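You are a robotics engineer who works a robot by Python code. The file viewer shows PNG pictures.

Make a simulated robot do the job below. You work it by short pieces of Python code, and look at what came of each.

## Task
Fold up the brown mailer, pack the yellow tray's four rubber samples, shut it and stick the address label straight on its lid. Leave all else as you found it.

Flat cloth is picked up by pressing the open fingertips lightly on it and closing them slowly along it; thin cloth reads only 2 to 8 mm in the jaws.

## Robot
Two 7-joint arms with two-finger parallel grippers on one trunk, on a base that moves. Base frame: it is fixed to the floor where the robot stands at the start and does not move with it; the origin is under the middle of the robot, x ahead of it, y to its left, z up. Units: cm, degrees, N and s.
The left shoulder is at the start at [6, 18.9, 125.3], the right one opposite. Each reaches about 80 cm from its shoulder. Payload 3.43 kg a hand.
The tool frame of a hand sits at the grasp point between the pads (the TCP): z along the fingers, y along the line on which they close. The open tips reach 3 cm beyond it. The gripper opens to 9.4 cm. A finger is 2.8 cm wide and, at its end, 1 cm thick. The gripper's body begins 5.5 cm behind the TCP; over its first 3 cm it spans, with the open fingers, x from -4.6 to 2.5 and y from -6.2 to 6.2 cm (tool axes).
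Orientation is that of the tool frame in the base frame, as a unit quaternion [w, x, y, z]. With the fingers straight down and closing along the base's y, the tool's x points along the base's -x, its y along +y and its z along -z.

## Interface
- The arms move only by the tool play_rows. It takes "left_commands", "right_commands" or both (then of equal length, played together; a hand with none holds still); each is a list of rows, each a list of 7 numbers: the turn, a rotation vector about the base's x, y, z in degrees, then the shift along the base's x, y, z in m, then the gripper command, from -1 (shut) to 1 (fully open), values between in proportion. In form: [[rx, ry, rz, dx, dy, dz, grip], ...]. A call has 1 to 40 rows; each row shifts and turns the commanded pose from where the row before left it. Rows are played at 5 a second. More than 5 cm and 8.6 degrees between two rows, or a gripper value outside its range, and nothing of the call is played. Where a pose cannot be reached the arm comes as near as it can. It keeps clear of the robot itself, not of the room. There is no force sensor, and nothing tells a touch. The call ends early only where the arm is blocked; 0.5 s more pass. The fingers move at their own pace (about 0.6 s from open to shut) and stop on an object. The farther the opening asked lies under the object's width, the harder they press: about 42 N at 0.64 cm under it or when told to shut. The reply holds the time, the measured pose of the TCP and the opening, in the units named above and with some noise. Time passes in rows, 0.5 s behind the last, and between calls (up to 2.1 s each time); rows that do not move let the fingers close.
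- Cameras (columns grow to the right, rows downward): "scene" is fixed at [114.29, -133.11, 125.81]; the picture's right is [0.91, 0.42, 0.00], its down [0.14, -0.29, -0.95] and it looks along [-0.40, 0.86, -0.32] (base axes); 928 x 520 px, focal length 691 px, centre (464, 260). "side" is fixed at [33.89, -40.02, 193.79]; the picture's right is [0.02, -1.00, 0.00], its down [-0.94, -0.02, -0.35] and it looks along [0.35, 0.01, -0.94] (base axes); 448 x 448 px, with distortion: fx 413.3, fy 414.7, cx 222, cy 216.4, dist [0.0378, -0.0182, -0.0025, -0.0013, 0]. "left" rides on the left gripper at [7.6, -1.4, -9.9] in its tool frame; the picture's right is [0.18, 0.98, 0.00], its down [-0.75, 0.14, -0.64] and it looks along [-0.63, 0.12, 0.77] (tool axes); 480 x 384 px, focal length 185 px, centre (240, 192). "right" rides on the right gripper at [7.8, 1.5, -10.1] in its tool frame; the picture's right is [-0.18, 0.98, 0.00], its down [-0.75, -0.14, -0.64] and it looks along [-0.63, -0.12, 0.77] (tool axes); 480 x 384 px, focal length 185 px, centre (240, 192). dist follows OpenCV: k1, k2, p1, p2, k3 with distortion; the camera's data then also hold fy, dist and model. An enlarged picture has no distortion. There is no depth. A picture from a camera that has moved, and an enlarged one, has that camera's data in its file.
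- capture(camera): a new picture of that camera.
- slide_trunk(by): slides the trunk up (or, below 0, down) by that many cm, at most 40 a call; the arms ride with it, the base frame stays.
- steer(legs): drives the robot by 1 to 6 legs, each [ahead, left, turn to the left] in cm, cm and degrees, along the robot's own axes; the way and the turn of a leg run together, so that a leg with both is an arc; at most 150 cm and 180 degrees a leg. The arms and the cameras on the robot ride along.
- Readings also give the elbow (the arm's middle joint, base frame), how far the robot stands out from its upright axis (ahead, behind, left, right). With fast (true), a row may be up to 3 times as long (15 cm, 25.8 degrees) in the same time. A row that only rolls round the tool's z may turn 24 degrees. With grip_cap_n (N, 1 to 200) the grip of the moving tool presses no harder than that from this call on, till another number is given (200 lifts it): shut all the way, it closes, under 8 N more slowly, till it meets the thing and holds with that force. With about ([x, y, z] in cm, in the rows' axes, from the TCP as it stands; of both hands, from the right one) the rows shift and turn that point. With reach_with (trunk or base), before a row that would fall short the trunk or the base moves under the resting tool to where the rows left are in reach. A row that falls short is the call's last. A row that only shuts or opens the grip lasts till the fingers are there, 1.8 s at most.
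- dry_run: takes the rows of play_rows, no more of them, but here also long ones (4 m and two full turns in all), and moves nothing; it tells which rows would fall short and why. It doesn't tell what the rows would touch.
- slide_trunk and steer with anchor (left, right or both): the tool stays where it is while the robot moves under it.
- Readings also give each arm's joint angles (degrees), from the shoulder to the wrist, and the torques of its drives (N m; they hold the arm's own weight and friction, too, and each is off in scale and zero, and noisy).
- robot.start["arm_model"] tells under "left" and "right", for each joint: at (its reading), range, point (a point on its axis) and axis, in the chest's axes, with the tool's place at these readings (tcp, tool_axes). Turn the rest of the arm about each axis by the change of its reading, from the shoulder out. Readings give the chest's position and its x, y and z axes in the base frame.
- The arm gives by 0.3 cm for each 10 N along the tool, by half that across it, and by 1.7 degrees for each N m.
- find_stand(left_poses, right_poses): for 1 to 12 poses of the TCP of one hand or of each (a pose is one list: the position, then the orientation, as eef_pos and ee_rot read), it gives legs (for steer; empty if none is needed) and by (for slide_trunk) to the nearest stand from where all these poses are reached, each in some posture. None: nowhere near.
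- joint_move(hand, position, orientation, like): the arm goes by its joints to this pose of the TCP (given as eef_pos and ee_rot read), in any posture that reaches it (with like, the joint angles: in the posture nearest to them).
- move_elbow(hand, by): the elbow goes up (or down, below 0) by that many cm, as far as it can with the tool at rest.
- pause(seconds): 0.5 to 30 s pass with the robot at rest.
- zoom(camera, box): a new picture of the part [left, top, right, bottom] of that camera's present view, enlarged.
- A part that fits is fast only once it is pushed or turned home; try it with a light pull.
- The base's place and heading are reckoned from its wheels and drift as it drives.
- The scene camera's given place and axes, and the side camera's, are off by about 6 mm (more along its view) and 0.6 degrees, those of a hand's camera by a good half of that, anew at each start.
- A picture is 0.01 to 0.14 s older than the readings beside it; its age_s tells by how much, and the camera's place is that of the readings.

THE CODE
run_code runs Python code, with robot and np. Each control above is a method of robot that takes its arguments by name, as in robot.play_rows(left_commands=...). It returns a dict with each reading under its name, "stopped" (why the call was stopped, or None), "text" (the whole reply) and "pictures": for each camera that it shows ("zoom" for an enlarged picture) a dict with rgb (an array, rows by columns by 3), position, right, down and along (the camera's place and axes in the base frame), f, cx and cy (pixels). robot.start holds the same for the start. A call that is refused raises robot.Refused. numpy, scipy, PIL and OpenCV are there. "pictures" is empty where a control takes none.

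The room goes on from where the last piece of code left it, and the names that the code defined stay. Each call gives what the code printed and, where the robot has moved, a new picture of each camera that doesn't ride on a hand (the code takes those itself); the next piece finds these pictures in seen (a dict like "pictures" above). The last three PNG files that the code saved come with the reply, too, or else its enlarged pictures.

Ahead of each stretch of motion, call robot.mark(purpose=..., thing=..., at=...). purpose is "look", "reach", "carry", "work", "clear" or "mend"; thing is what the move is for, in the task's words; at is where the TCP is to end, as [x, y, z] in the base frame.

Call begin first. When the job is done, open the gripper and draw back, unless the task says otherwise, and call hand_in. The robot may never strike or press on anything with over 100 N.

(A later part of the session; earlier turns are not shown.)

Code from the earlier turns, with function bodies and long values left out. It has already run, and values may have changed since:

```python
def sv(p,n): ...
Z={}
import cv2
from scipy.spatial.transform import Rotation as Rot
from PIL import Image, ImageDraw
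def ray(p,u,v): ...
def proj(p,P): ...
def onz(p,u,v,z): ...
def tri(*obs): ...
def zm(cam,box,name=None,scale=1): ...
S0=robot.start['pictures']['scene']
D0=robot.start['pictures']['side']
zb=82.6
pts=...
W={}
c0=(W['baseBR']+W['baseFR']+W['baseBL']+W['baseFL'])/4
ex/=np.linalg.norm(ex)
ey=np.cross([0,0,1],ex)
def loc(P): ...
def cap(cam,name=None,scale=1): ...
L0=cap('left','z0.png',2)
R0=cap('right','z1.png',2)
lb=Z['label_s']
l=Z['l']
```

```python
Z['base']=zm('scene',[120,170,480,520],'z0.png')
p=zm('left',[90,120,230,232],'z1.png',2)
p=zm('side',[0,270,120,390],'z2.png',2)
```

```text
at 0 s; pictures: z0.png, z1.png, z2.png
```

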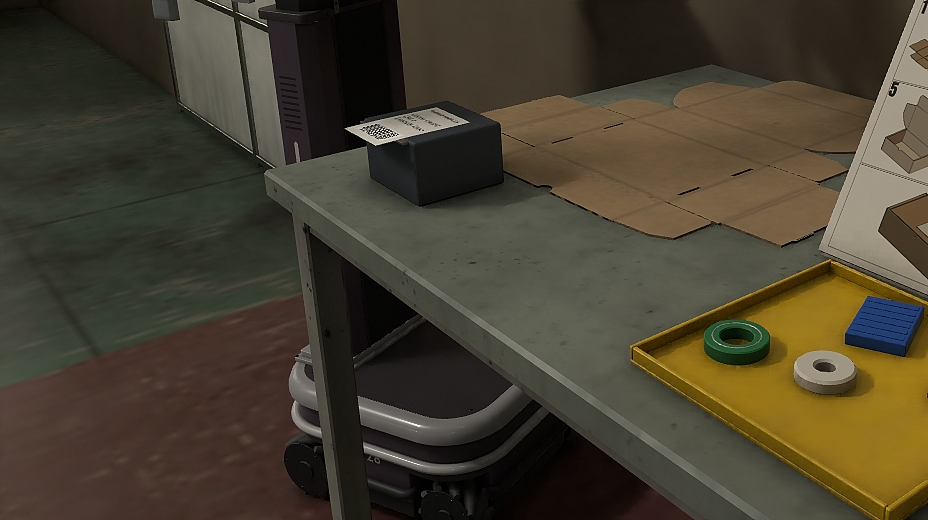

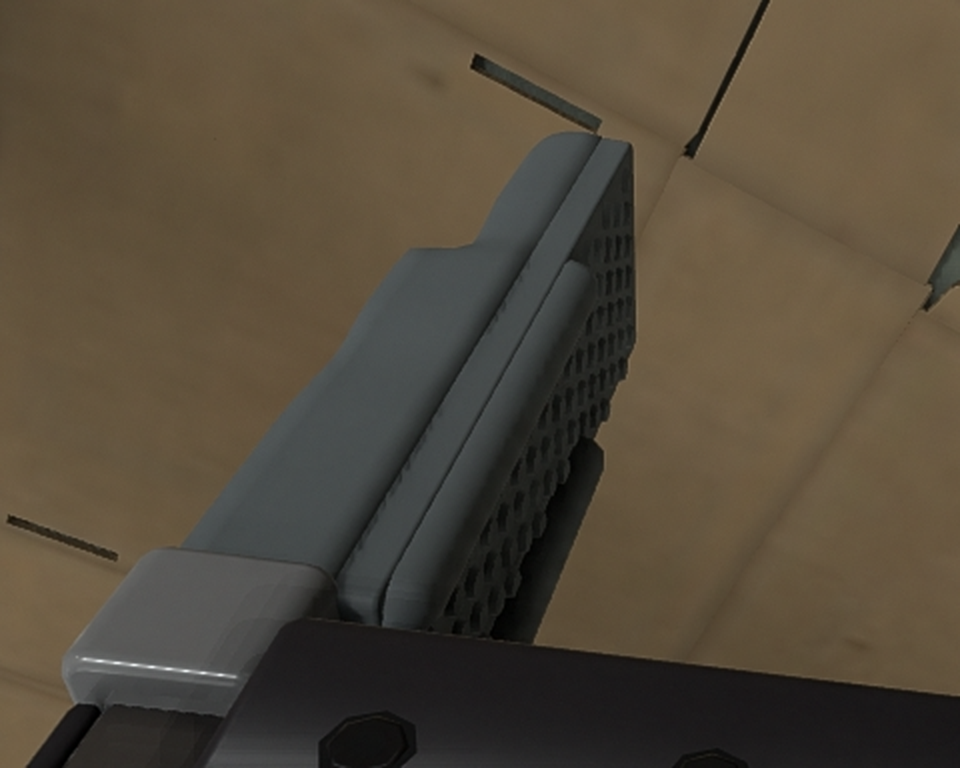

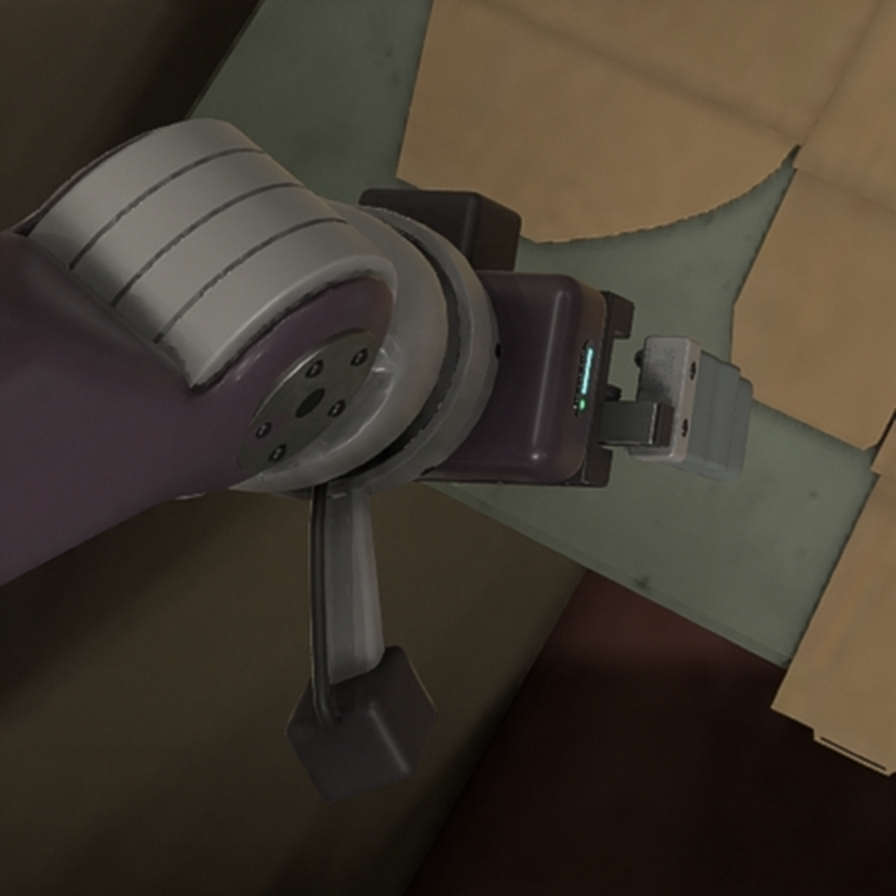

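```python
import os
print(os.cpu_count())
print(robot.start['text'][:300])
def Rq(q): return Rot.from_quat([q[1],q[2],q[3],q[0]]).as_matrix()
def qR(R): q=Rot.from_matrix(R).as_quat(); return [float(q[3]),float(q[0]),float(q[1]),float(q[2])]
st=robot.start
print('wall-floor line (left cam)',[loc(onz(L0,u/2,v/2,0)) for u,v in [(578,178),(700,5)]])
print('wall-floor line (right cam)',[loc(onz(R0,u/2,v/2,0)) for u,v in [(765,195),(880,35)]])
print('legs',loc(onz(R0,502/2,143/2,0)),loc(onz(R0,722/2,208/2,0)))
print('base corner',tri((D0,160,412),(Z['base'],425,435)), tri((D0,160,412),(R0,668/2,100/2)))
for z in (25,30,35): print(z,onz(D0,115,405,z),onz(D0,169,430,z),onz(D0,56,435,z))
# column / chest outline in the scene picture, on planes y=const
def ony(p,u,v,y): o,d=ray(p,u,v); return o+d*(y-o[1])/d[1]
for n,(u,v),y in [('col front-left',(271,200),7),('col front-right',(224,200),-7),('col back-right',(180,200),-7),('chest bottom FR',(245,118),-22),('chest bottom L',(351,99),22),('chest top',(165,80),-26)]: print(n,ony(S0,u,v,y))
def draw(p,segs=(),pts=(),name='z0.png',scale=1,col=(255,0,0)):
    im=Image.fromarray(np.asarray(p['rgb']).astype(np.uint8))
    if scale!=1: im=im.resize((int(im.width*scale),int(im.height*scale)),Image.LANCZOS)
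    d=ImageDraw.Draw(im)
    f=lambda P: tuple((proj(p,P)+.5)*scale-.5)
    ok=lambda P: (np.array(P)-p['position'])@p['along']>1
    for s in segs:
        if ok(s[0]) and ok(s[1]): d.line([f(s[0]),f(s[1])],fill=s[2] if len(s)>2 else col,width=1)
    for P in pts:
        if ok(P): u,v=f(P); d.ellipse([u-2,v-2,u+2,v+2],outline=(0,255,0))
    im.save(name)
def boxsegs(lo,hi,R,t):
    c=[np.array([x,y,z]) for x in (lo[0],hi[0]) for y in (lo[1],hi[1]) for z in (lo[2],hi[2])]
    return [(R@c[i]+t,R@c[j]+t) for i in range(8) for j in range(i+1,8) if bin(i^j).count('1')==1]
def handboxes(side,w):
    s=-1 if side=='left' else 1; h=w/2
    return {'f+':([-1.4,h,0.2],[1.4,h+1,3]),'f-':([-1.4,-h-1,0.2],[1.4,-h,3]),'g+':([-1.5,h,-5.5],[1.5,h+1.5,0.2]),'g-':([-1.5,-h-1.5,-5.5],[1.5,-h,0.2]),
      'body':([-2.3,-5.2,-10.2],[2.3,5.2,-5.5]),'mot':([-4.6,-1.8,-9.5],[-2.3,1.8,-5.7]),'cam':([6,1.4*s-2,-13],[10.5,1.4*s+2,-9]),'neck':([-3.7,-3.7,-16],[3.7,3.7,-10.2]),'wrist':([-4.3,-4.3,-24.8],[4.3,4.3,-16])}
def handsegs(side,p,R,w): return sum([boxsegs(np.array(a),np.array(b),R,np.array(p)) for a,b in handboxes(side,w).values()],[])
hs=sum([handsegs(s,st[s+'_eef_pos'],Rq(st[s+'_ee_rot']),9.4) for s in ('left','right')],[])
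draw(Z['fingL'],hs,name='z0.png'); draw(Z['fingR'],hs,name='z1.png'); draw(L0,hs[:48],name='z2.png',scale=2)
```

```text
2
clock: 0.0
left_eef_pos: [43.43, -7.28, 103.9]
left_ee_rot: [0.0, 0.0, 1.0, -0.001]
left_gripper_width: 9.4
left_joint angles: [-34.9, 41.0, 15.6, 84.1, 0.0, 39.1, 34.9]
left_joint torques: [-0.86, -15.27, -8.36, -4.21, 0.24, -0.11, -0.11]
left_elbow: [27.06, 4.47, 143.17]
right_eef_pos: [17.41, -52
wall-floor line (left cam) [array([-25.06,  43.67,   0.  ]), array([-64.14,  42.9 ,   0.  ])]
wall-floor line (right cam) [array([-27.47,  43.86,   0.  ]), array([-61.73,  46.55,   0.  ])]
legs [-24.25 -31.98   0.  ] [-21.91  34.06   0.  ]
base corner (array([ 17.83, -20.  ,  26.06]), [3.38, 3.38]) (array([ 20.06, -17.54,  26.64]), [0.35, 0.35])
25 [22.22 -0.74 25.  ] [ 14.42 -21.28  25.  ] [12.08 19.24 25.  ]
30 [22.56 -1.9  30.  ] [ 14.99 -21.84  30.  ] [12.73 17.48 30.  ]
35 [22.91 -3.06 35.  ] [ 15.57 -22.39  35.  ] [13.38 15.73 35.  ]
col front-left [-7.26  7.   82.17]
col front-right [-9.92 -7.   85.  ]
col back-right [-24.87  -7.    83.46]
chest bottom FR [ 13.09 -22.   107.94]
chest bottom L [  9.49  22.   107.7 ]
chest top [ -3.55 -26.   115.26]
at 0 s; pictures: z0.png, z1.png, z2.png
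```

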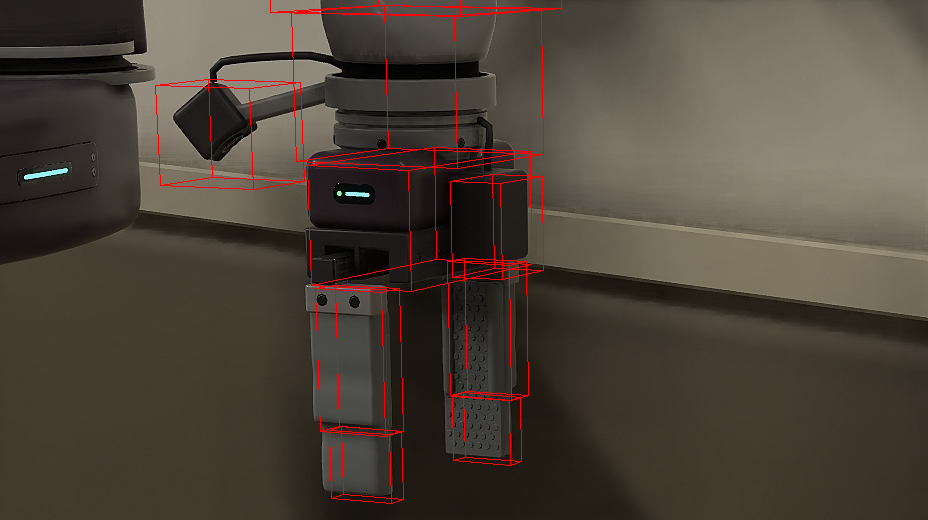

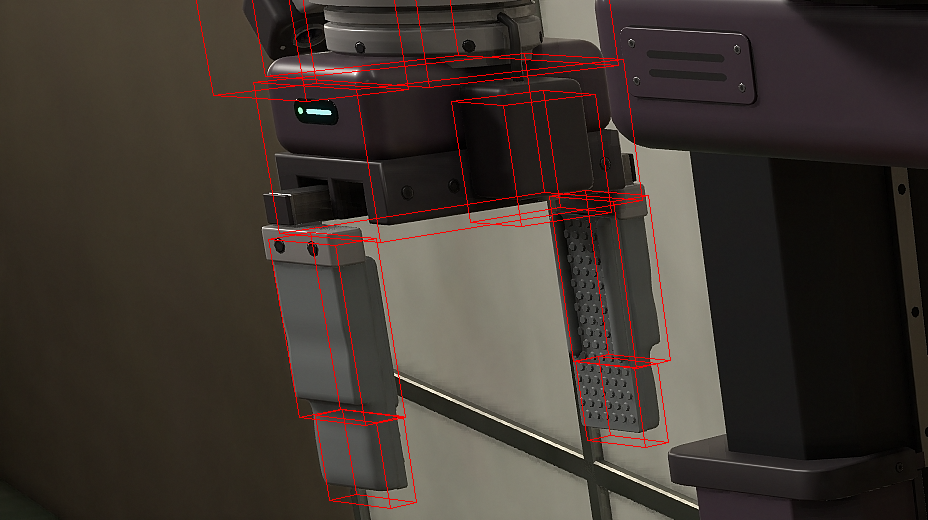

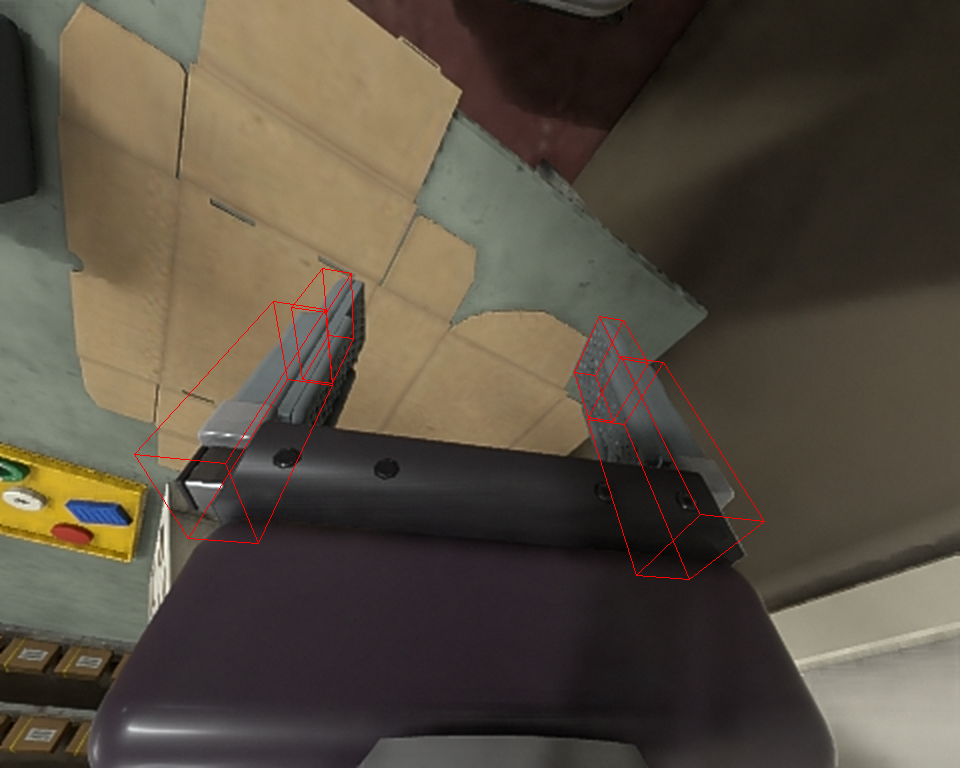

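```python
Z['L1']=zm('left',[20,0,260,192],'z0.png',2)
Z['L2']=zm('left',[140,90,380,282],'z1.png',2)
Z['R1']=zm('right',[240,80,480,272],'z2.png',2)
```

```text
at 0 s; pictures: z0.png, z1.png, z2.png
```

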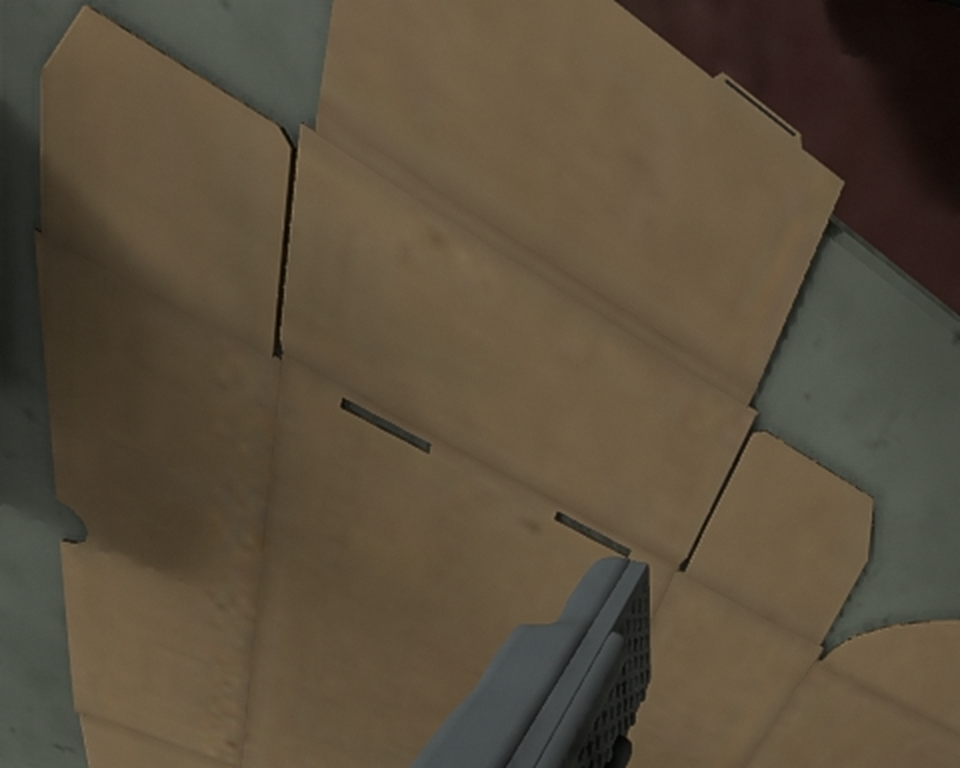

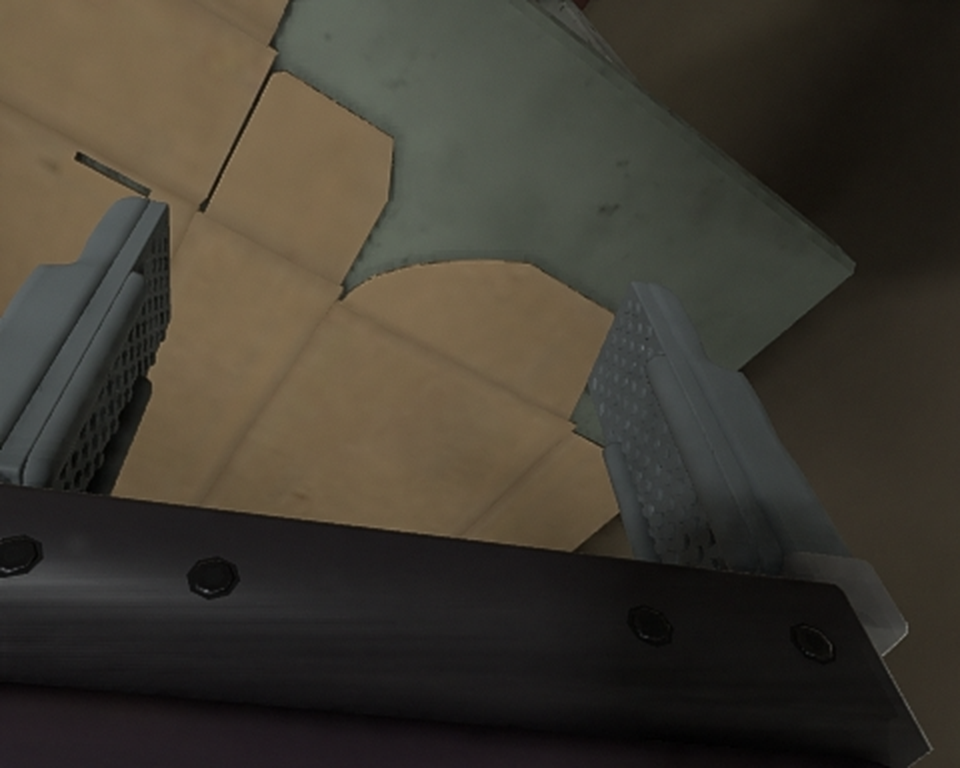

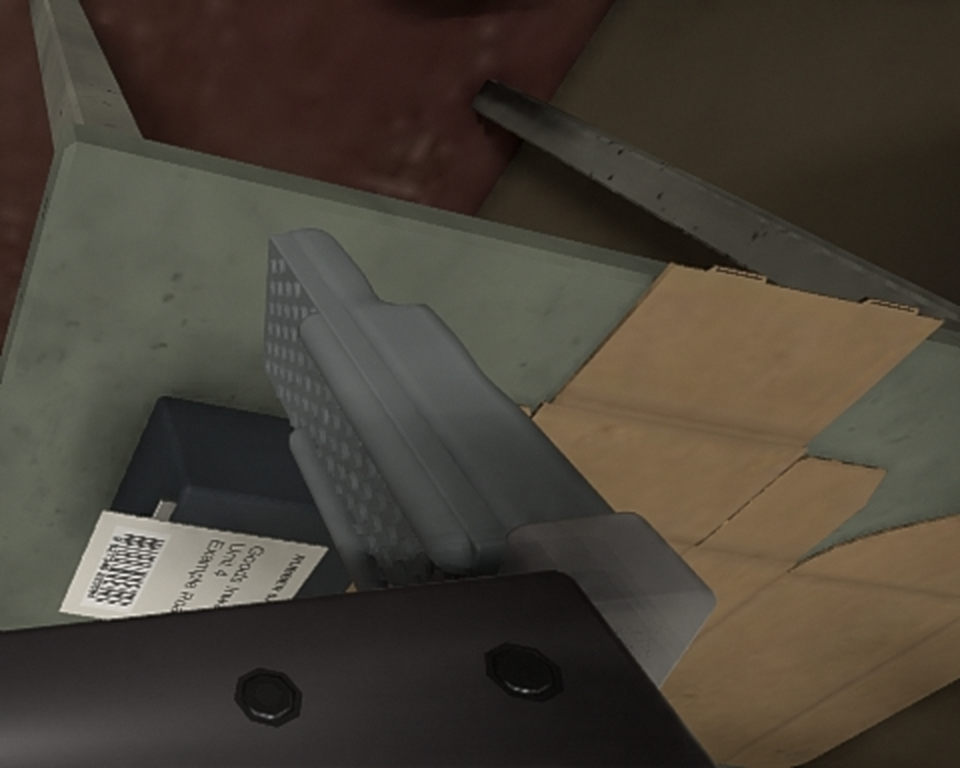

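```python
from scipy.optimize import least_squares
CAMS=['scene','side','left','right']
CORR={c:np.zeros(6) for c in CAMS}
def fix(p,cam,c=None):
    c=CORR[cam] if c is None else c
    A=np.array([p['right'],p['down'],p['along']],float).T
    U,_,Vt=np.linalg.svd(A); A=U@Vt
    A2=A@Rot.from_rotvec(np.radians(c[3:])).as_matrix()
    q=dict(p); q['position']=np.array(p['position'])+A@c[:3]; q['right'],q['down'],q['along']=A2.T
    return q
OBS=[] # cam,pic,u,v,name,sigma_px
def add(cam,p,sc,d,sig=2.0):
    for n,(u,v) in d.items(): OBS.append((cam,p,u/sc,v/sc,n,sig/sc))
add('side',Z['b'],2,{'earFL2':(672,681),'earFL1':(727,633),'outerFL':(527,627),'outerBL':(149,450),'innerBL':(60,660),'innerFL':(416,832),'sFL':(532,377),'sBL':(338,288),'frontTopL':(795,509),'earBL1':(27,303),'baseFL':(619,430),'baseBL':(243,259)},2.5)
add('side',Z['a'],2,{'sFR':(546,444),'sBR':(362,367),'earFR2':(832,368),'earFR1':(835,428),'innerFR':(767,143),'outerFR':(709,307),'earBR2':(240,127),'notch2':(676,838)},2.5)
add('side',Z['c'],2,{'lidFL':(149,604),'dustL1':(124,786)},2.5)
add('side',Z['l'],2,{'lab_BL':(227,560),'lab_BR':(355,265),'lab_FR':(784,467),'lab_FL':(667,772)},2.5)
add('side',Z['t'],2,{'green':(485,637),'white':(510,461),'red':(462,240),'blue2':(365,352),'blue1':(195,350)},5)
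add('scene',Z['ts'],1,{'green':(235,167),'white':(402,225),'red':(669,277),'blue2':(555,182),'blue1':(589,117)},4)
add('scene',Z['blank_s'],1,{'sFR':(475,317),'sBR':(586,278),'sFL':(212,211),'sBL':(319,181),'earFR2':(443,414),'earFR1':(389,406),'innerFR':(668,430),'outerFR':(536,384),'earBR2':(808,272),'innerBL':(207,117),'dustL1':(520,91),'notch2':(162,306)},1.5)
add('scene',Z['label_s'],1,{'lab_BL':(486,116),'lab_BR':(601,167),'lab_FR':(272,249),'lab_FL':(162,189)},2)
add('left',Z['L1'],2,{'earFL2':(85,5),'earFL1':(42,72),'outerFL':(301,123),'outerBL':(757,410),'innerBL':(844,182),'sFL':(386,425),'sBL':(593,535),'frontTopL':(35,230),'earBL1':(869,560),'earBL2':(874,497),'notch2':(57,497),'baseFL':(277,356),'baseBL':(683,570)},2)
add('left',Z['L2'],2,{'lidFL':(574,429)},3)
add('left',L0,2,{'sFR':(197,396),'earFR2':(101,405),'green':(5,468),'white':(22,497),'red':(73,532)},3)
add('right',Z['R1'],2,{'innerFL':(671,263),'innerBL':(944,321),'outerBL':(806,454),'earBL2':(887,468),'lab_FL':(103,511),'lab_BL':(328,547),'lab_FR':(59,611)},2)
TOBS=[] # cam,pic,u,v,tcp,R,(sx,sy,w),sigma
def addt(cam,p,sc,side,s,d,sig=2.5):
    for (sx,sy),(u,v) in d.items(): TOBS.append((cam,p,u/sc,v/sc,np.array(s[side+'_eef_pos']),Rq(s[side+'_ee_rot']),(sx,sy,s[side+'_gripper_width']),sig/sc))
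addt('scene',Z['fingL'],1,'left',st,{(1,1):(445,453),(-1,1):(503,457)})
addt('scene',Z['fingR'],1,'right',st,{(1,1):(583,427),(-1,1):(641,433)},3.5)
addt('left',Z['L2'],2,'left',st,{(1,-1):(168,203),(1,1):(632,283)},3); addt('left',Z['L2'],2,'left',st,{(-1,-1):(171,317),(-1,1):(588,385)},8)
addt('right',Z['R1'],2,'right',st,{(1,1):(268,238)},3);addt('right',Z['R1'],2,'right',st,{(-1,1):(265,365)},8); addt('right',R0,2,'right',st,{(1,-1):(357,321),(-1,-1):(382,376)},3)
def bundle(extra=None):
    names=sorted({o[4] for o in OBS})
    X0=np.array([tri(*[(o[1],o[2],o[3]) for o in OBS if o[4]==n])[0] for n in names])
    def res(x):
        C={c:x[6*i:6*i+6] for i,c in enumerate(CAMS)}; hw,tz,dy=x[24:27]; X=dict(zip(names,x[27:].reshape(-1,3))); r=[]; cache={}
        def F(p,cam):
            if id(p) not in cache: cache[id(p)]=fix(p,cam,C[cam])
            return cache[id(p)]
        for cam,p,u,v,n,s in OBS: r+=list((proj(F(p,cam),X[n])-[u,v])/s)
        for cam,p,u,v,t,R,(sx,sy,w),s in TOBS: r+=list((proj(F(p,cam),t+R@[sx*hw,sy*(w/2+dy),tz])-[u,v])/s)
        for c in CAMS:
            k=1 if c in('scene','side') else .55
            r+=list(C[c]/(k*np.array([.4,.4,.7,.4,.4,.4])))
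        r+=[(hw-1.35)/.1,(tz-3)/.1,dy/.05]
        zs=np.array([X[n][2] for n in ('sFL','sBL','sFR','sBR','baseFL','baseBL')]); r+=list((zs-zs.mean())/.03)
        zs=np.array([X[n][2] for n in names if n.startswith('lab_')]); r+=list((zs-zs.mean())/.05)
        if extra: r+=extra(X)
        return np.array(r)
    s=least_squares(res,np.r_[np.zeros(24),1.35,3,0,X0.ravel()],loss='soft_l1')
    for i,c in enumerate(CAMS): CORR[c]=s.x[6*i:6*i+6]; print(c,CORR[c])
    print(s.x[24:27],'rms',np.sqrt(np.mean(s.fun**2)))
    for i,o in enumerate(OBS):
        if np.abs(s.fun[2*i:2*i+2]).max()>2: print('big',o[0],o[4],s.fun[2*i:2*i+2])
    print(s.fun[2*len(OBS):2*len(OBS)+2*len(TOBS)])
    cov=np.linalg.inv(s.jac.T@s.jac); i=names.index('sFL'); print('sd',np.sqrt(np.diag(cov))[27+3*i:30+3*i])
    return dict(zip(names,s.x[27:].reshape(-1,3)))
XP=bundle()
c0=(XP['sFL']+XP['sBL']+XP['sFR']+XP['sBR'])/4; ex=XP['sFR']+XP['sBR']-XP['sFL']-XP['sBL']; ex[2]=0; ex/=np.linalg.norm(ex); ey=np.cross([0,0,1],ex)
print(c0,np.degrees(np.arctan2(ex[1],ex[0])))
for n in XP: print(n,loc(XP[n]))
```

```text
scene [-0.02  0.29 -0.45 -0.04  0.18 -0.11]
side [-0.13 -0.17  0.21  0.51 -0.24 -0.36]
left [-0.14  0.02 -1.11 -0.05 -0.21  0.01]
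right [-0.11 -0.26  0.5  -0.02  0.07 -0.05]
[1.37 2.97 0.05] rms 0.4510237411976787
big right outerBL [ 0.33 -2.4 ]
[ 0.58 -0.47 -0.4  -0.25  0.07  0.05 -0.11  0.33 -0.05  0.38  0.   -0.39 -0.11  0.49 -0.09 -0.21 -0.39 -0.4  -0.58 -0.04  0.39  0.05  0.32 -0.01]
sd [0.09 0.09 0.14]
[ 60.   -27.47  82.38] -21.868279806375313
baseBL [-12.42   8.37  82.38]
baseFL [-12.33  -8.31  82.38]
blue1 [46.98 -9.85 83.52]
blue2 [ 49.56 -16.19  83.79]
dustL1 [-18.33  28.71  82.38]
earBL1 [-17.38  15.48  82.11]
earBL2 [-20.05  14.1   82.28]
earBR2 [19.94 14.21 82.41]
earFL1 [-17.41 -15.29  82.43]
earFL2 [-19.89 -14.13  82.35]
earFR1 [ 17.44 -15.32  82.32]
earFR2 [ 19.96 -14.1   82.34]
frontTopL [-12.26 -15.84  82.44]
green [ 39.34 -24.83  83.58]
innerBL [-28.59   7.56  82.37]
innerFL [-28.57  -7.58  82.08]
innerFR [28.64 -7.48 82.33]
lab_BL [-14.57 -20.36  89.52]
lab_BR [ -7.01 -20.53  89.54]
lab_FL [-14.78 -31.77  89.51]
lab_FR [ -7.21 -31.9   89.49]
lidFL [-11.46  31.69  82.65]
notch2 [ -1.08 -15.87  82.37]
outerBL [-20.42   8.22  82.33]
outerFL [-20.39  -8.25  82.39]
outerFR [20.43 -8.19 82.31]
red [ 56.4  -18.1   83.26]
sBL [-11.9    4.31  82.38]
sBR [11.89  4.33 82.38]
sFL [-11.89  -4.31  82.38]
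sFR [11.9  -4.33 82.38]
white [ 47.18 -23.31  83.65]
at 0 s; pictures: none, as the robot has not moved
```

```python
ZT=82.07
OB=np.array([c0[0],c0[1],ZT]); RB=np.array([ex,ey,[0,0,1.]]).T
def toW(p): return OB+RB@np.array(p,float)
def toB(P): return RB.T@(np.array(P,float)-OB)
def projN(p,P):
    d=P-np.array(p['position']); z=d@p['along']; x=d@p['right']/z; y=d@p['down']/z
    if p.get('dist') is not None:
        k1,k2,p1,p2,k3=p['dist']; r2=x*x+y*y; f=1+k1*r2+k2*r2*r2+k3*r2**3
        x,y=x*f+2*p1*x*y+p2*(r2+2*x*x), y*f+p1*(r2+2*y*y)+2*p2*x*y
    return p['cx']+p['f']*x,p['cy']+p.get('fy',p['f'])*y,z
def rect(p,xr,yr,z,ppc=30,name=None,grid=True,gain=1.0):
    xs=np.arange(xr[0],xr[1],1/ppc)+.5/ppc; ys=np.arange(yr[1],yr[0],-1/ppc)-.5/ppc
    X,Y=np.meshgrid(xs,ys); P=OB+np.stack([X,Y,np.full_like(X,z)],-1)@RB.T
    u,v,dz=projN(p,P); u[dz<0]=-9
    im=cv2.remap(np.asarray(p['rgb']).astype(np.uint8),(u-.5).astype(np.float32),(v-.5).astype(np.float32),cv2.INTER_CUBIC)
    if name:
        I=Image.fromarray(np.clip(im*gain,0,255).astype(np.uint8)); d=ImageDraw.Draw(I)
        if grid:
            stp=1 if ppc>=30 else 2
            for x in range(int(np.ceil(xr[0])),int(xr[1])+1):
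                if x%stp==0: d.line([((x-xr[0])*ppc,0),((x-xr[0])*ppc,8)],fill='white'); d.text(((x-xr[0])*ppc+2,8),str(x),fill='white')
            for y in range(int(np.ceil(yr[0])),int(yr[1])+1):
                if y%stp==0: d.line([(0,(yr[1]-y)*ppc),(8,(yr[1]-y)*ppc)],fill='white'); d.text((10,(yr[1]-y)*ppc-5),str(y),fill='white')
        I.save(name)
    return im,xs,ys
from scipy.signal import find_peaks
from scipy.ndimage import gaussian_filter1d as gf
def prof(p,xr,yr,axis):
    im,xs,ys=rect(p,xr,yr,.31,50); g=im.mean(2).mean(0 if axis==0 else 1); t=xs if axis==0 else ys
    h=gf(g,25)-gf(g,2); i,_=find_peaks(h,height=1.0); return [(round(t[k],2),round(h[k],1)) for k in i]
for nm,p in [('b',fix(Z['b'],'side')),('L1',fix(Z['L1'],'left'))]:
    print(nm,'side creases',prof(p,(-27,-9),(-2,2),0),'ear',prof(p,(-15,-9),(-14,-10),0),prof(p,(-15,-9),(10,14),0))
p=fix(Z['a'],'side'); print('right',prof(p,(9,27),(-2,2),0),'Y',prof(p,(2,9),(-13,20),1))
p=fix(Z['c'],'side'); print('lid',prof(p,(-8,8),(6,36),1),prof(p,(-15,15),(21,28),0))
rect(fix(Z['blank'],'side'),(-31,31),(-20,41),.31,15,'z0.png',gain=1.4)
rect(fix(Z['L1'],'left'),(-31,-8),(-18,18),.31,30,'z1.png',gain=1.4)
print('table end',[toB(onz(fix(Z['L2'],'left'),u/2,v/2,ZT)) for u,v in [(856,265),(640,85)]],[toB(onz(fix(Z['R1'],'right'),u/2,v/2,ZT)) for u,v in [(70,124),(655,262),(76,140),(645,280)]])
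```

```text
b side creases [(np.float64(-20.97), np.float64(5.0)), (np.float64(-20.37), np.float64(3.8)), (np.float64(-12.51), np.float64(6.7)), (np.float64(-10.87), np.float64(1.2))] ear [(np.float64(-12.25), np.float64(3.0))] [(np.float64(-12.29), np.float64(4.9))]
L1 side creases [(np.float64(-20.95), np.float64(4.9)), (np.float64(-20.37), np.float64(3.4)), (np.float64(-12.47), np.float64(6.3)), (np.float64(-10.83), np.float64(1.2))] ear [(np.float64(-12.15), np.float64(2.9))] [(np.float64(-12.29), np.float64(5.0))]
right [(np.float64(12.57), np.float64(6.6)), (np.float64(20.37), np.float64(4.9)), (np.float64(21.03), np.float64(4.6))] Y [(np.float64(15.97), np.float64(4.6)), (np.float64(8.11), np.float64(7.2)), (np.float64(-8.15), np.float64(6.5))]
lid [(np.float64(32.03), np.float64(1.2)), (np.float64(31.79), np.float64(5.7)), (np.float64(15.93), np.float64(5.4)), (np.float64(8.11), np.float64(7.6))] [(np.float64(-11.49), np.float64(4.8)), (np.float64(11.37), np.float64(3.8))]
table end [array([-26.77,  36.64,   0.  ]), array([-27.3 ,  21.68,   0.  ])] [array([-29.07, -36.54,   0.  ]), array([-28.47,  -8.34,   0.  ]), array([-28.5 , -36.13,   0.  ]), array([-27.59,  -8.11,   0.  ])]
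at 0 s; pictures: z0.png, z1.png
```

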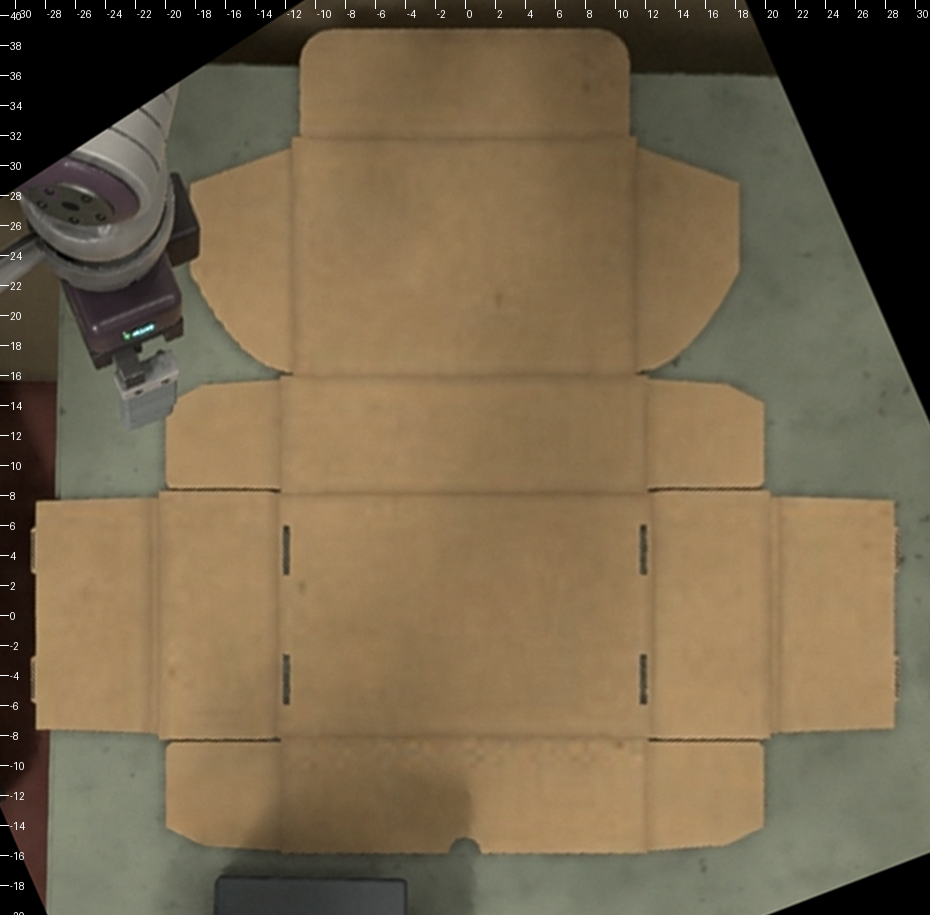

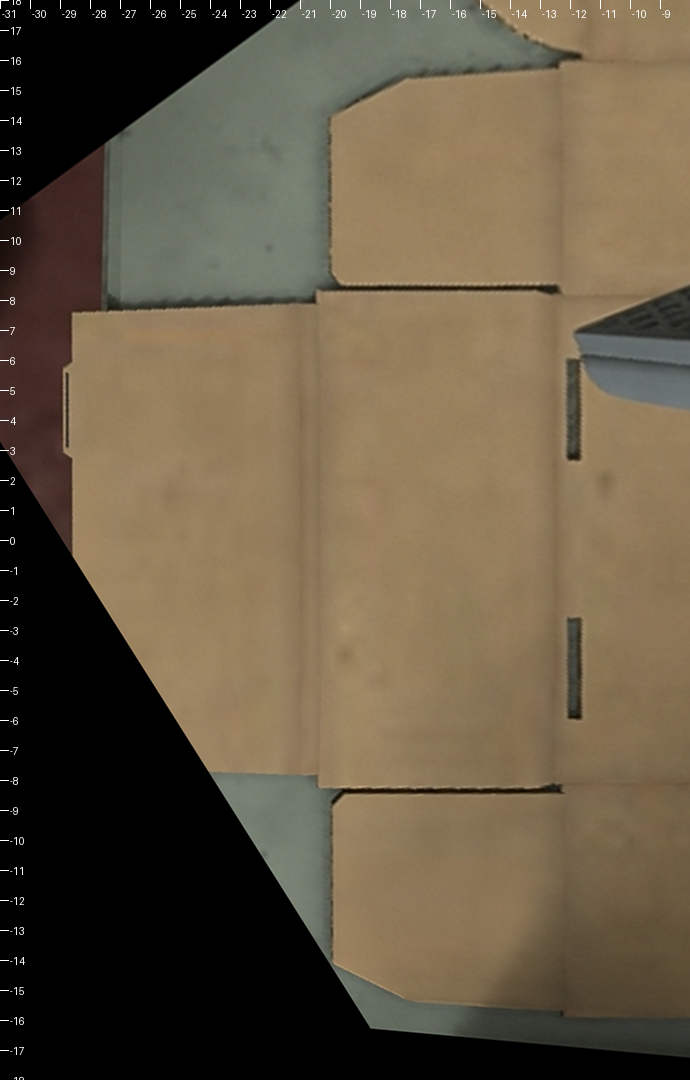

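```python
from matplotlib.path import Path as MPath
```

```text
Traceback (most recent call last):
  File "code13", line 2, in <module>
    from matplotlib.path import Path as MPath
ModuleNotFoundError: No module named 'matplotlib'
at 0 s; pictures: none, as the robot has not moved
```

```python
A=np.array
def RX(a): return Rot.from_euler('x',a,degrees=True).as_matrix()
def RY(a): return Rot.from_euler('y',a,degrees=True).as_matrix()
def RZ(a): return Rot.from_euler('z',a,degrees=True).as_matrix()
def RA(ax,a): ax=A(ax,float); return Rot.from_rotvec(ax/np.linalg.norm(ax)*np.radians(a)).as_matrix()
def unit(v): v=A(v,float); return v/np.linalg.norm(v)
# flat polygons (blank coords), parent, hinge point, hinge axis (positive = fold up)
PAN={'base':([(-12.53,-8.13),(12.53,-8.13),(12.53,8.13),(-12.53,8.13)],None,None,None),
 'front':([(-12.22,-8.13),(12.22,-8.13),(12.22,-15.85),(-12.22,-15.85)],'base',(0,-8.13),(-1,0,0)),
 'back':([(-12.22,8.13),(12.22,8.13),(12.22,15.95),(-12.22,15.95)],'base',(0,8.13),(1,0,0)),
 'lid':([(-11.42,15.95),(11.42,15.95),(11.42,31.79),(-11.42,31.79)],'back',(0,15.95),(1,0,0)),
 'tuck':([(-11,31.79),(11,31.79),(11,37),(10.4,38.5),(8.9,39.1),(-8.9,39.1),(-10.4,38.5),(-11,37)],'lid',(0,31.79),(1,0,0))}
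for s,k in (('L',-1),('R',1)):
    m=lambda L:[(k*x,y) for x,y in L]
    ear=[(12.22,8.45),(19.6,8.45),(19.95,8.8),(19.95,14.12),(17.42,15.35),(12.22,15.68)]
    PAN['eF'+s]=(m([(x,-y) for x,y in ear]),'front',(k*12.22,0),(0,-k,0))
    PAN['eB'+s]=(m(ear),'back',(k*12.22,0),(0,-k,0))
    PAN['d'+s]=(m([(11.42,16.2),(13.3,16.9),(15.2,18.4),(16.9,20.6),(18.3,23),(18.3,28.7),(11.42,31.1)]),'lid',(k*11.42,0),(0,-k,0))
    PAN['o'+s]=(m([(12.53,-8.25),(20.37,-8.25),(20.37,8.25),(12.53,8.25)]),'base',(k*12.53,0),(0,-k,0))
    PAN['s'+s]=(m([(20.37,-7.82),(20.99,-7.82),(20.99,7.82),(20.37,7.82)]),'o'+s,(k*20.37,0),(0,-k,0))
    PAN['i'+s]=(m([(20.99,-7.82),(28.6,-7.55),(28.6,7.55),(20.99,7.82)]),'s'+s,(k*20.99,0),(0,-k,0))
def frames(s):
    F={}
    for n,(poly,par,hp,ax) in PAN.items():
        if par is None: F[n]=(RZ(s.get('yaw',0)),A([s.get('x',0),s.get('y',0),s.get('z',0)+.15])); continue
        R,t=F[par]; Q=RA(ax,s.get(n,0)); h=A([hp[0],hp[1],0.]); F[n]=(R@Q,t+R@(h-Q@h))
    return F
def pp(s,n,x,y,z=0): R,t=frames(s)[n]; return R@A([x,y,z],float)+t
SAMP={}
for n,(poly,*_) in PAN.items():
    P=A(poly,float); e=[P[i]+(P[(i+1)%len(P)]-P[i])*t for i in range(len(P)) for t in np.arange(0,1,.35/max(.35,np.linalg.norm(P[(i+1)%len(P)]-P[i])))]
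    g=[(x,y) for x in np.arange(P[:,0].min(),P[:,0].max(),.5) for y in np.arange(P[:,1].min(),P[:,1].max(),.5) if cv2.pointPolygonTest(P.astype(np.float32),(float(x),float(y)),False)>0]
    Q=A(e+[A(a) for a in g]); SAMP[n]=np.c_[Q,np.zeros(len(Q))]
def bsegs(s,z=0,only=None):
    F=frames(s); out=[]
    for n,(poly,*_) in PAN.items():
        if only and n not in only: continue
        R,t=F[n]; V=[toW(R@A([x,y,z])+t) for x,y in poly]; out+=[(V[i],V[(i+1)%len(V)]) for i in range(len(V))]
    return out
def gridbox(lo,hi,d=.7):
    ax=[np.linspace(lo[i],hi[i],max(2,int((hi[i]-lo[i])/d)+1)) for i in range(3)]
    G=np.stack(np.meshgrid(*ax,indexing='ij'),-1).reshape(-1,3); return G[((G==A(lo))|(G==A(hi))).any(1)]
ENV={'disp':gridbox([-16.8,-28.6,0],[-4.9,-17.6,7.5]),'label':gridbox([-14.8,-31.9,7.4],[-7,-28,7.5]),
 'card':A([[x,-6.2+15.3*t,26.5*t] for x in np.arange(32.3,74,1.) for t in np.linspace(0,1,30)]+[[x,12.8-3.7*t,26.5*t] for x in np.arange(32.3,74,1.) for t in np.linspace(0,1,30)])}
def hparts(side,w):
    s=-1 if side=='left' else 1; h=w/2
    return {'f+':([-1.4,h,0.2],[1.4,h+1,3]),'f-':([-1.4,-h-1,0.2],[1.4,-h,3]),'g+':([-1.6,h,-5.5],[1.6,h+1.5,0.2]),'g-':([-1.6,-h-1.5,-5.5],[1.6,-h,0.2]),
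      'body':([-2.5,-max(5.2,h+1.5),-10.4],[2.5,max(5.2,h+1.5),-5.5]),'mot':([-4.6,-2,-9.8],[-2.3,2,-5.5]),'cam':([6,1.4*s-1.9,-13],[10.4,1.4*s+2.2,-9]),'stalk':([3,1.4*s-1.5,-14.5],[8,1.4*s+1.5,-11])}
def sdbox(P,lo,hi): lo,hi=A(lo),A(hi); q=np.abs(P-(lo+hi)/2)-(hi-lo)/2; return np.linalg.norm(np.maximum(q,0),axis=1)+np.minimum(q.max(1),0)
def sdcyl(P,z0,z1,r): q=np.c_[np.hypot(P[:,0],P[:,1])-r,np.abs(P[:,2]-(z0+z1)/2)-(z1-z0)/2]; return np.linalg.norm(np.maximum(q,0),axis=1)+np.minimum(q.max(1),0)
def sdcap(P,a,b,r): t=np.clip((P-a)@(b-a)/((b-a)@(b-a)),0,1); return np.linalg.norm(P-a-t[:,None]*(b-a),axis=1)-r
def hdist(side,p,R,w,P,arm=None):
    Q=(P-p)@R; d={n:sdbox(Q,*b).min() for n,b in hparts(side,w).items()}
    d['neck']=sdcyl(Q,-18,-10.4,3.9).min(); d['wrist']=(np.linalg.norm(Q-[0,0,-20.5],axis=1)-5).min()
    if arm is not None: d['fore']=min(sdcap(P,arm[5],arm[4],4.3).min(),sdcap(P,arm[4],arm[3],5).min()); d['upper']=min(sdcap(P,arm[3],arm[2],5.5).min(),sdcap(P,arm[2],arm[1],5.5).min())
    return d
def hpts(side,p,R,w,arm=None):
    L=[gridbox(a,b,1.0) for a,b in hparts(side,w).values()]
    L.append(A([[3.9*np.cos(a),3.9*np.sin(a),z] for a in np.arange(0,6.28,.4) for z in np.arange(-18,-10,1.5)]))
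    L.append(A([[5*np.cos(a)*np.cos(b),5*np.sin(a)*np.cos(b),-20.5+5*np.sin(b)] for a in np.arange(0,6.28,.4) for b in np.arange(-1.4,1.5,.35)]))
    P=np.vstack(L)@R.T+p
    if arm is not None:
        d=unit(arm[4]-arm[5]); u=unit(np.cross(d,[0.01,0.02,1])); v=np.cross(d,u)
        P=np.vstack([P,A([arm[5]+(arm[3]-arm[5])*t+4.5*(u*np.cos(a)+v*np.sin(a)) for t in np.linspace(0,1,15) for a in np.arange(0,6.28,.5)])])
    return P
def clear(side,p,R,w,s,arm=None,thr=1.0,skip=()):
    out={}; F=frames(s)
    sets={n:(SAMP[n]@F[n][0].T+F[n][1],.15) for n in PAN}; sets.update({n:(P,0) for n,P in ENV.items()})
    for n,(P,o) in sets.items():
        d=hdist(side,p,R,w,P,arm)
        d={k:v for k,v in d.items() if not(n in skip and k[0] in 'fg' and k!='fore')}
        k=min(d,key=d.get)
        if d[k]-o<thr: out[n+':'+k]=round(float(d[k]-o),1)
    H=hpts(side,p,R,w); xe=-27.8+H[:,1]*.026
    dt=np.max(np.c_[xe-H[:,0],-36.8-H[:,1],H[:,2]],axis=1).min()
    if dt<thr: out['table']=round(float(dt),1)
    return out
AM=robot.start['arm_model']
def fk(side,q):
    m=AM[side]; R=np.eye(3); t=np.zeros(3); pts=[]; axs=[]
    for i in range(7):
        a=unit(m['axis'][i]); p=A(m['point'][i]); pts.append(R@p+t); axs.append(R@a)
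        Q=Rot.from_rotvec(a*np.radians(q[i]-m['at'][i])).as_matrix(); t=t+R@(p-Q@p); R=R@Q
    return R@A(m['tcp'])+t,R@A(m['tool_axes']).T,A(pts),A(axs)
def ik(side,p,R,q0,stand,n=60):
    # stand=(X,Y,heading,chest z above table) in B
    C=RZ(stand[2]); o=A([stand[0],stand[1],stand[3]]); pc=C.T@(p-o); Rc=C.T@R
    lim=A(AM[side]['range']); q=A(q0,float).copy(); mid=lim.mean(1); half=(lim[:,1]-lim[:,0])/2
    for it in range(n):
        P,Q,pts,axs=fk(side,q); e=np.r_[pc-P,20*Rot.from_matrix(Rc@Q.T).as_rotvec()]
        J=np.vstack([np.cross(axs,P-pts).T,20*axs.T]); x=(q-mid)/half
        w=1/(1+30*np.abs(x)**10); Jw=J*w; Ji=w[:,None]*Jw.T@np.linalg.inv(Jw@Jw.T+.5*np.eye(6))
        dq=Ji@e+(np.eye(7)-Ji@J)@(-.15*x**5*(it<n-15)); dq=np.degrees(dq); dq*=min(1,12/max(1e-9,np.abs(dq).max()))
        q=np.clip(q+dq,lim[:,0],lim[:,1])
        if it>8 and np.linalg.norm(e)<.02 and np.abs(dq).max()<.3: break
    return q,float(np.linalg.norm(e)),pts@C.T+o
def TR(z,y):  # tool rotation from pointing direction and closing direction
    z=unit(z); y=unit(A(y,float)-z*(z@A(y,float))); return np.c_[np.cross(y,z),y,z]
Q0={s:A(st[s+'_joint angles']) for s in ('left','right')}
print(toB(st['chest position']),toB(st['left_eef_pos']),toB(st['right_eef_pos']))
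def earpose(side,s,sig,cam_out,r=4.9,u=18.2):
    n,k=('eBL',1) if side=='left' else ('eFL',-1)
    R,t=frames(s)[n]; z=A([np.cos(np.radians(sig)),-k*np.sin(np.radians(sig)),0])
    T=TR(z,[0,0,1]); 
    if (T[1,0]*k>0)!=cam_out: T=TR(z,[0,0,-1])
    tip=A([-u,k*(8.13+r),0])+z*1.0
    return R@(tip-3*z)+t,R@T
for stand in [(-66.2,2.9,21.9,43.2),(-70,-1,0,35),(-66,-1,0,35),(-74,-1,0,33)]:
  print('STAND',stand)
  for side in ('left','right'):
    q=Q0[side].copy(); q[5]=-50;q[6]=90 if side=='right' else -90
    for th in (0,45,90,130):
        s={'x':-12,'back':th*(side=='left'),'front':th*(side=='right')}; p,R=earpose(side,s,30,True)
        q,e,arm=ik(side,p,R,q,stand); print(side,th,q.round(),round(e,2),clear(side,p,R,.3,s,arm,skip=('eBL','eFL')))
```

```text
[-65.66   3.    43.21] [-22.9   12.57  21.83] [-30.07 -39.43  22.37]
STAND (-66.2, 2.9, 21.9, 43.2)
left 0 [-17.  89.  73.  24. -35. -95. -93.] 0.01 {}
left 45 [ -32.   57.   76.   63.  -11.  -85. -134.] 0.01 {}
left 90 [ -61.   91.  -11.  126.   33.  -81. -164.] 0.01 {}
left 130 [ -75.   98.  -16.  121.   56.  -77. -172.] 10.61 {}
right 0 [118. 131. -21. 133. -84. -62. 172.] 13.62 {'table': 0.5}
right 45 [ 83. 116. -13. 134. -69. -84. 172.] 0.2 {}
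right 90 [  25.   74.   59.  103.  -10. -115.  172.] 3.14 {}
right 130 [-52.  50.  88.  60.  87. -67. 155.] 0.01 {}
STAND (-70, -1, 0, 35)
left 0 [  23.   64.   81.   52.  -55. -100. -104.] 0.0 {}
left 45 [   6.   36.   81.   87.  -26.  -90. -142.] 0.0 {}
left 90 [ -35.   69.   11.  137.   29.  -92. -160.] 0.01 {}
left 130 [ -55.   87.  -12.  139.   60.  -83. -172.] 7.31 {}
right 0 [  37.  116.  -11.  134.  -74. -111.  172.] 17.11 {'table': 0.5}
right 45 [  20.  101.  -12.  145.  -49. -113.  172.] 8.27 {}
right 90 [-41.   6.  95.  78.  45. -58. 172.] 2.72 {}
right 130 [-57.  32.  80.  66.  78. -67. 134.] 0.0 {}
STAND (-66, -1, 0, 35)
left 0 [  31.   66.   81.   57.  -63. -101. -112.] 0.01 {}
left 45 [   8.   38.   83.   90.  -28.  -96. -146.] 0.01 {}
left 90 [ -44.   66.   23.  135.   37.  -94. -152.] 0.01 {}
left 130 [ -63.   88.  -12.  141.   66.  -79. -172.] 5.46 {}
right 0 [129. 141. -12. 135. -84. -31. 172.] 9.36 {'table': 0.5}
right 45 [129. 105.  51. 112. -61. -39. 113.] 6.48 {}
right 90 [129. 110.  69. 103. -48. -65.  57.] 0.78 {}
right 130 [115. 128.  75.  75. -67. -89.  36.] 0.02 {}
STAND (-74, -1, 0, 33)
left 0 [ 19.  58.  80.  54. -49. -98. -99.] 0.0 {}
left 45 [   5.   29.   79.   86.  -25.  -82. -137.] 0.0 {}
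left 90 [ -28.   66.    3.  139.   24.  -85. -167.] 0.01 {}
left 130 [ -48.   83.  -12.  138.   54.  -85. -172.] 9.43 {}
right 0 [  30.  110.  -11.  135.  -70. -115.  172.] 19.63 {'table': 0.5}
right 45 [  17.   95.  -12.  145.  -45. -110.  172.] 10.86 {}
right 90 [-33.   3.  95.  75.  38. -54. 172.] 1.26 {}
right 130 [-50.  30.  77.  67.  73. -65. 129.] 0.01 {}
at 0 s; pictures: none, as the robot has not moved
```

```python
for stand in [(-66.2,2.9,21.9,43.2),(-72,-1,0,35)]:
 for sig in (35,45):
  print('STAND',stand,sig)
  for side in ('left','right'):
    q=A([0,50,50,60,0,-70,60.])
    for th in (0,45,90,110,130):
        s={'x':-12,'back':th*(side=='left'),'front':th*(side=='right')}; p,R=earpose(side,s,sig,False)
        q,e,arm=ik(side,p,R,q,stand); print(side,th,q.round(),round(e,2),arm[5].round(),clear(side,p,R,.3,s,arm,thr=1.5,skip=('eBL','eFL')))
```

```text
STAND (-66.2, 2.9, 21.9, 43.2) 35
left 0 [-12.  89.  70.  26. -45. -94.  86.] 0.01 [-49.  26.   0.] {'table': 1.1}
left 45 [-28.  56.  71.  69. -19. -82.  45.] 0.0 [-49.  21.  13.] {}
left 90 [-59.  47.  64.  79.  34. -63.   6.] 0.0 [-49.   8.  18.] {}
left 110 [-69.  55.  54.  76.  58. -60. -20.] 0.0 [-49.   2.  17.] {}
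left 130 [-76.  67.  43.  69.  78. -64. -47.] 0.0 [-49.  -3.  14.] {}
right 0 [  91.   92.   63.   43. -104.  -86.   73.] 0.0 [-49. -26.   0.] {'table': 0.4}
right 45 [ 81.  65.  69.  83. -72. -74.  12.] 0.0 [-49. -21.  13.] {}
right 90 [-17.  54.  76.  94.  31. -92.  26.] 0.01 [-49.  -8.  18.] {}
right 110 [-41.  58.  63.  96.  59. -72.  15.] 0.0 [-49.  -2.  17.] {}
right 130 [-50.  67.  51.  92.  81. -65. -12.] 0.0 [-49.   3.  14.] {}
STAND (-66.2, 2.9, 21.9, 43.2) 45
left 0 [ -6.  91.  59.  33. -61. -91.  87.] 0.0 [-46.  29.   0.] {'table': 1.0}
left 45 [-22.  51.  70.  72. -32. -70.  47.] 0.0 [-46.  23.  15.] {}
left 90 [-56.  41.  63.  81.  32. -49.   3.] 0.0 [-46.   8.  21.] {}
left 110 [-67.  51.  50.  79.  64. -48. -27.] 0.0 [-46.   1.  20.] {}
left 130 [-74.  67.  36.  72.  89. -57. -57.] 0.0 [-46.  -5.  16.] {}
right 0 [  87.   92.   58.   43. -110.  -86.   78.] 0.0 [-46. -29.   0.] {'table': 0.4}
right 45 [ 76.  57.  69.  85. -73. -65.  20.] 0.0 [-46. -23.  15.] {}
right 90 [ -6.  46.  72. 102.  20. -83.  18.] 0.0 [-46.  -8.  21.] {}
right 110 [-34.  51.  62. 101.  53. -64.   9.] 0.0 [-46.  -1.  20.] {}
right 130 [-45.  62.  48.  96.  82. -57. -19.] 0.0 [-46.   5.  16.] {}
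STAND (-72, -1, 0, 35) 35
left 0 [ 24.  64.  77.  51. -60. -96.  79.] 0.01 [-49.  26.   0.] {'table': 1.1}
left 45 [  9.  37.  72.  91. -32. -82.  39.] 0.0 [-49.  21.  13.] {}
left 90 [-30.  28.  64. 102.  26. -67.   7.] 0.0 [-49.   8.  18.] {}
left 110 [-43.  35.  57.  98.  52. -63. -15.] 0.0 [-49.   2.  17.] {}
left 130 [-51.  47.  48.  91.  72. -66. -39.] 0.0 [-49.  -3.  14.] {}
right 0 [ 20.  64.  79.  50. -55. -97.  80.] 0.0 [-49. -26.   0.] {'table': 0.4}
right 45 [  3.  37.  72.  91. -27. -84.  41.] 0.0 [-49. -21.  13.] {}
right 90 [-33.  29.  63. 101.  30. -66.   8.] 0.0 [-49.  -8.  18.] {}
right 110 [-45.  36.  55.  97.  55. -62. -16.] 0.0 [-49.  -2.  17.] {}
right 130 [-53.  48.  46.  90.  75. -65. -41.] 0.0 [-49.   3.  14.] {}
STAND (-72, -1, 0, 35) 45
left 0 [ 29.  68.  67.  54. -74. -92.  82.] 0.0 [-46.  29.   0.] {'table': 1.0}
left 45 [ 13.  32.  69.  92. -44. -69.  44.] 0.0 [-46.  23.  15.] {}
left 90 [-26.  20.  63. 102.  24. -50.   3.] 0.0 [-46.   8.  21.] {}
left 110 [-40.  31.  53.  99.  57. -50. -24.] 0.0 [-46.   1.  20.] {}
left 130 [-49.  46.  42.  92.  82. -57. -50.] 0.0 [-46.  -5.  16.] {}
right 0 [ 25.  67.  71.  52. -70. -93.  82.] 0.01 [-46. -29.   0.] {'table': 0.4}
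right 45 [  9.  32.  69.  92. -40. -70.  45.] 0.0 [-46. -23.  15.] {}
right 90 [-30.  22.  61. 102.  28. -50.   4.] 0.0 [-46.  -8.  21.] {}
right 110 [-43.  33.  50.  99.  60. -49. -25.] 0.0 [-46.  -1.  20.] {}
right 130 [-51.  48.  39.  92.  85. -57. -51.] 0.0 [-46.   5.  16.] {}
at 0 s; pictures: none, as the robot has not moved
```

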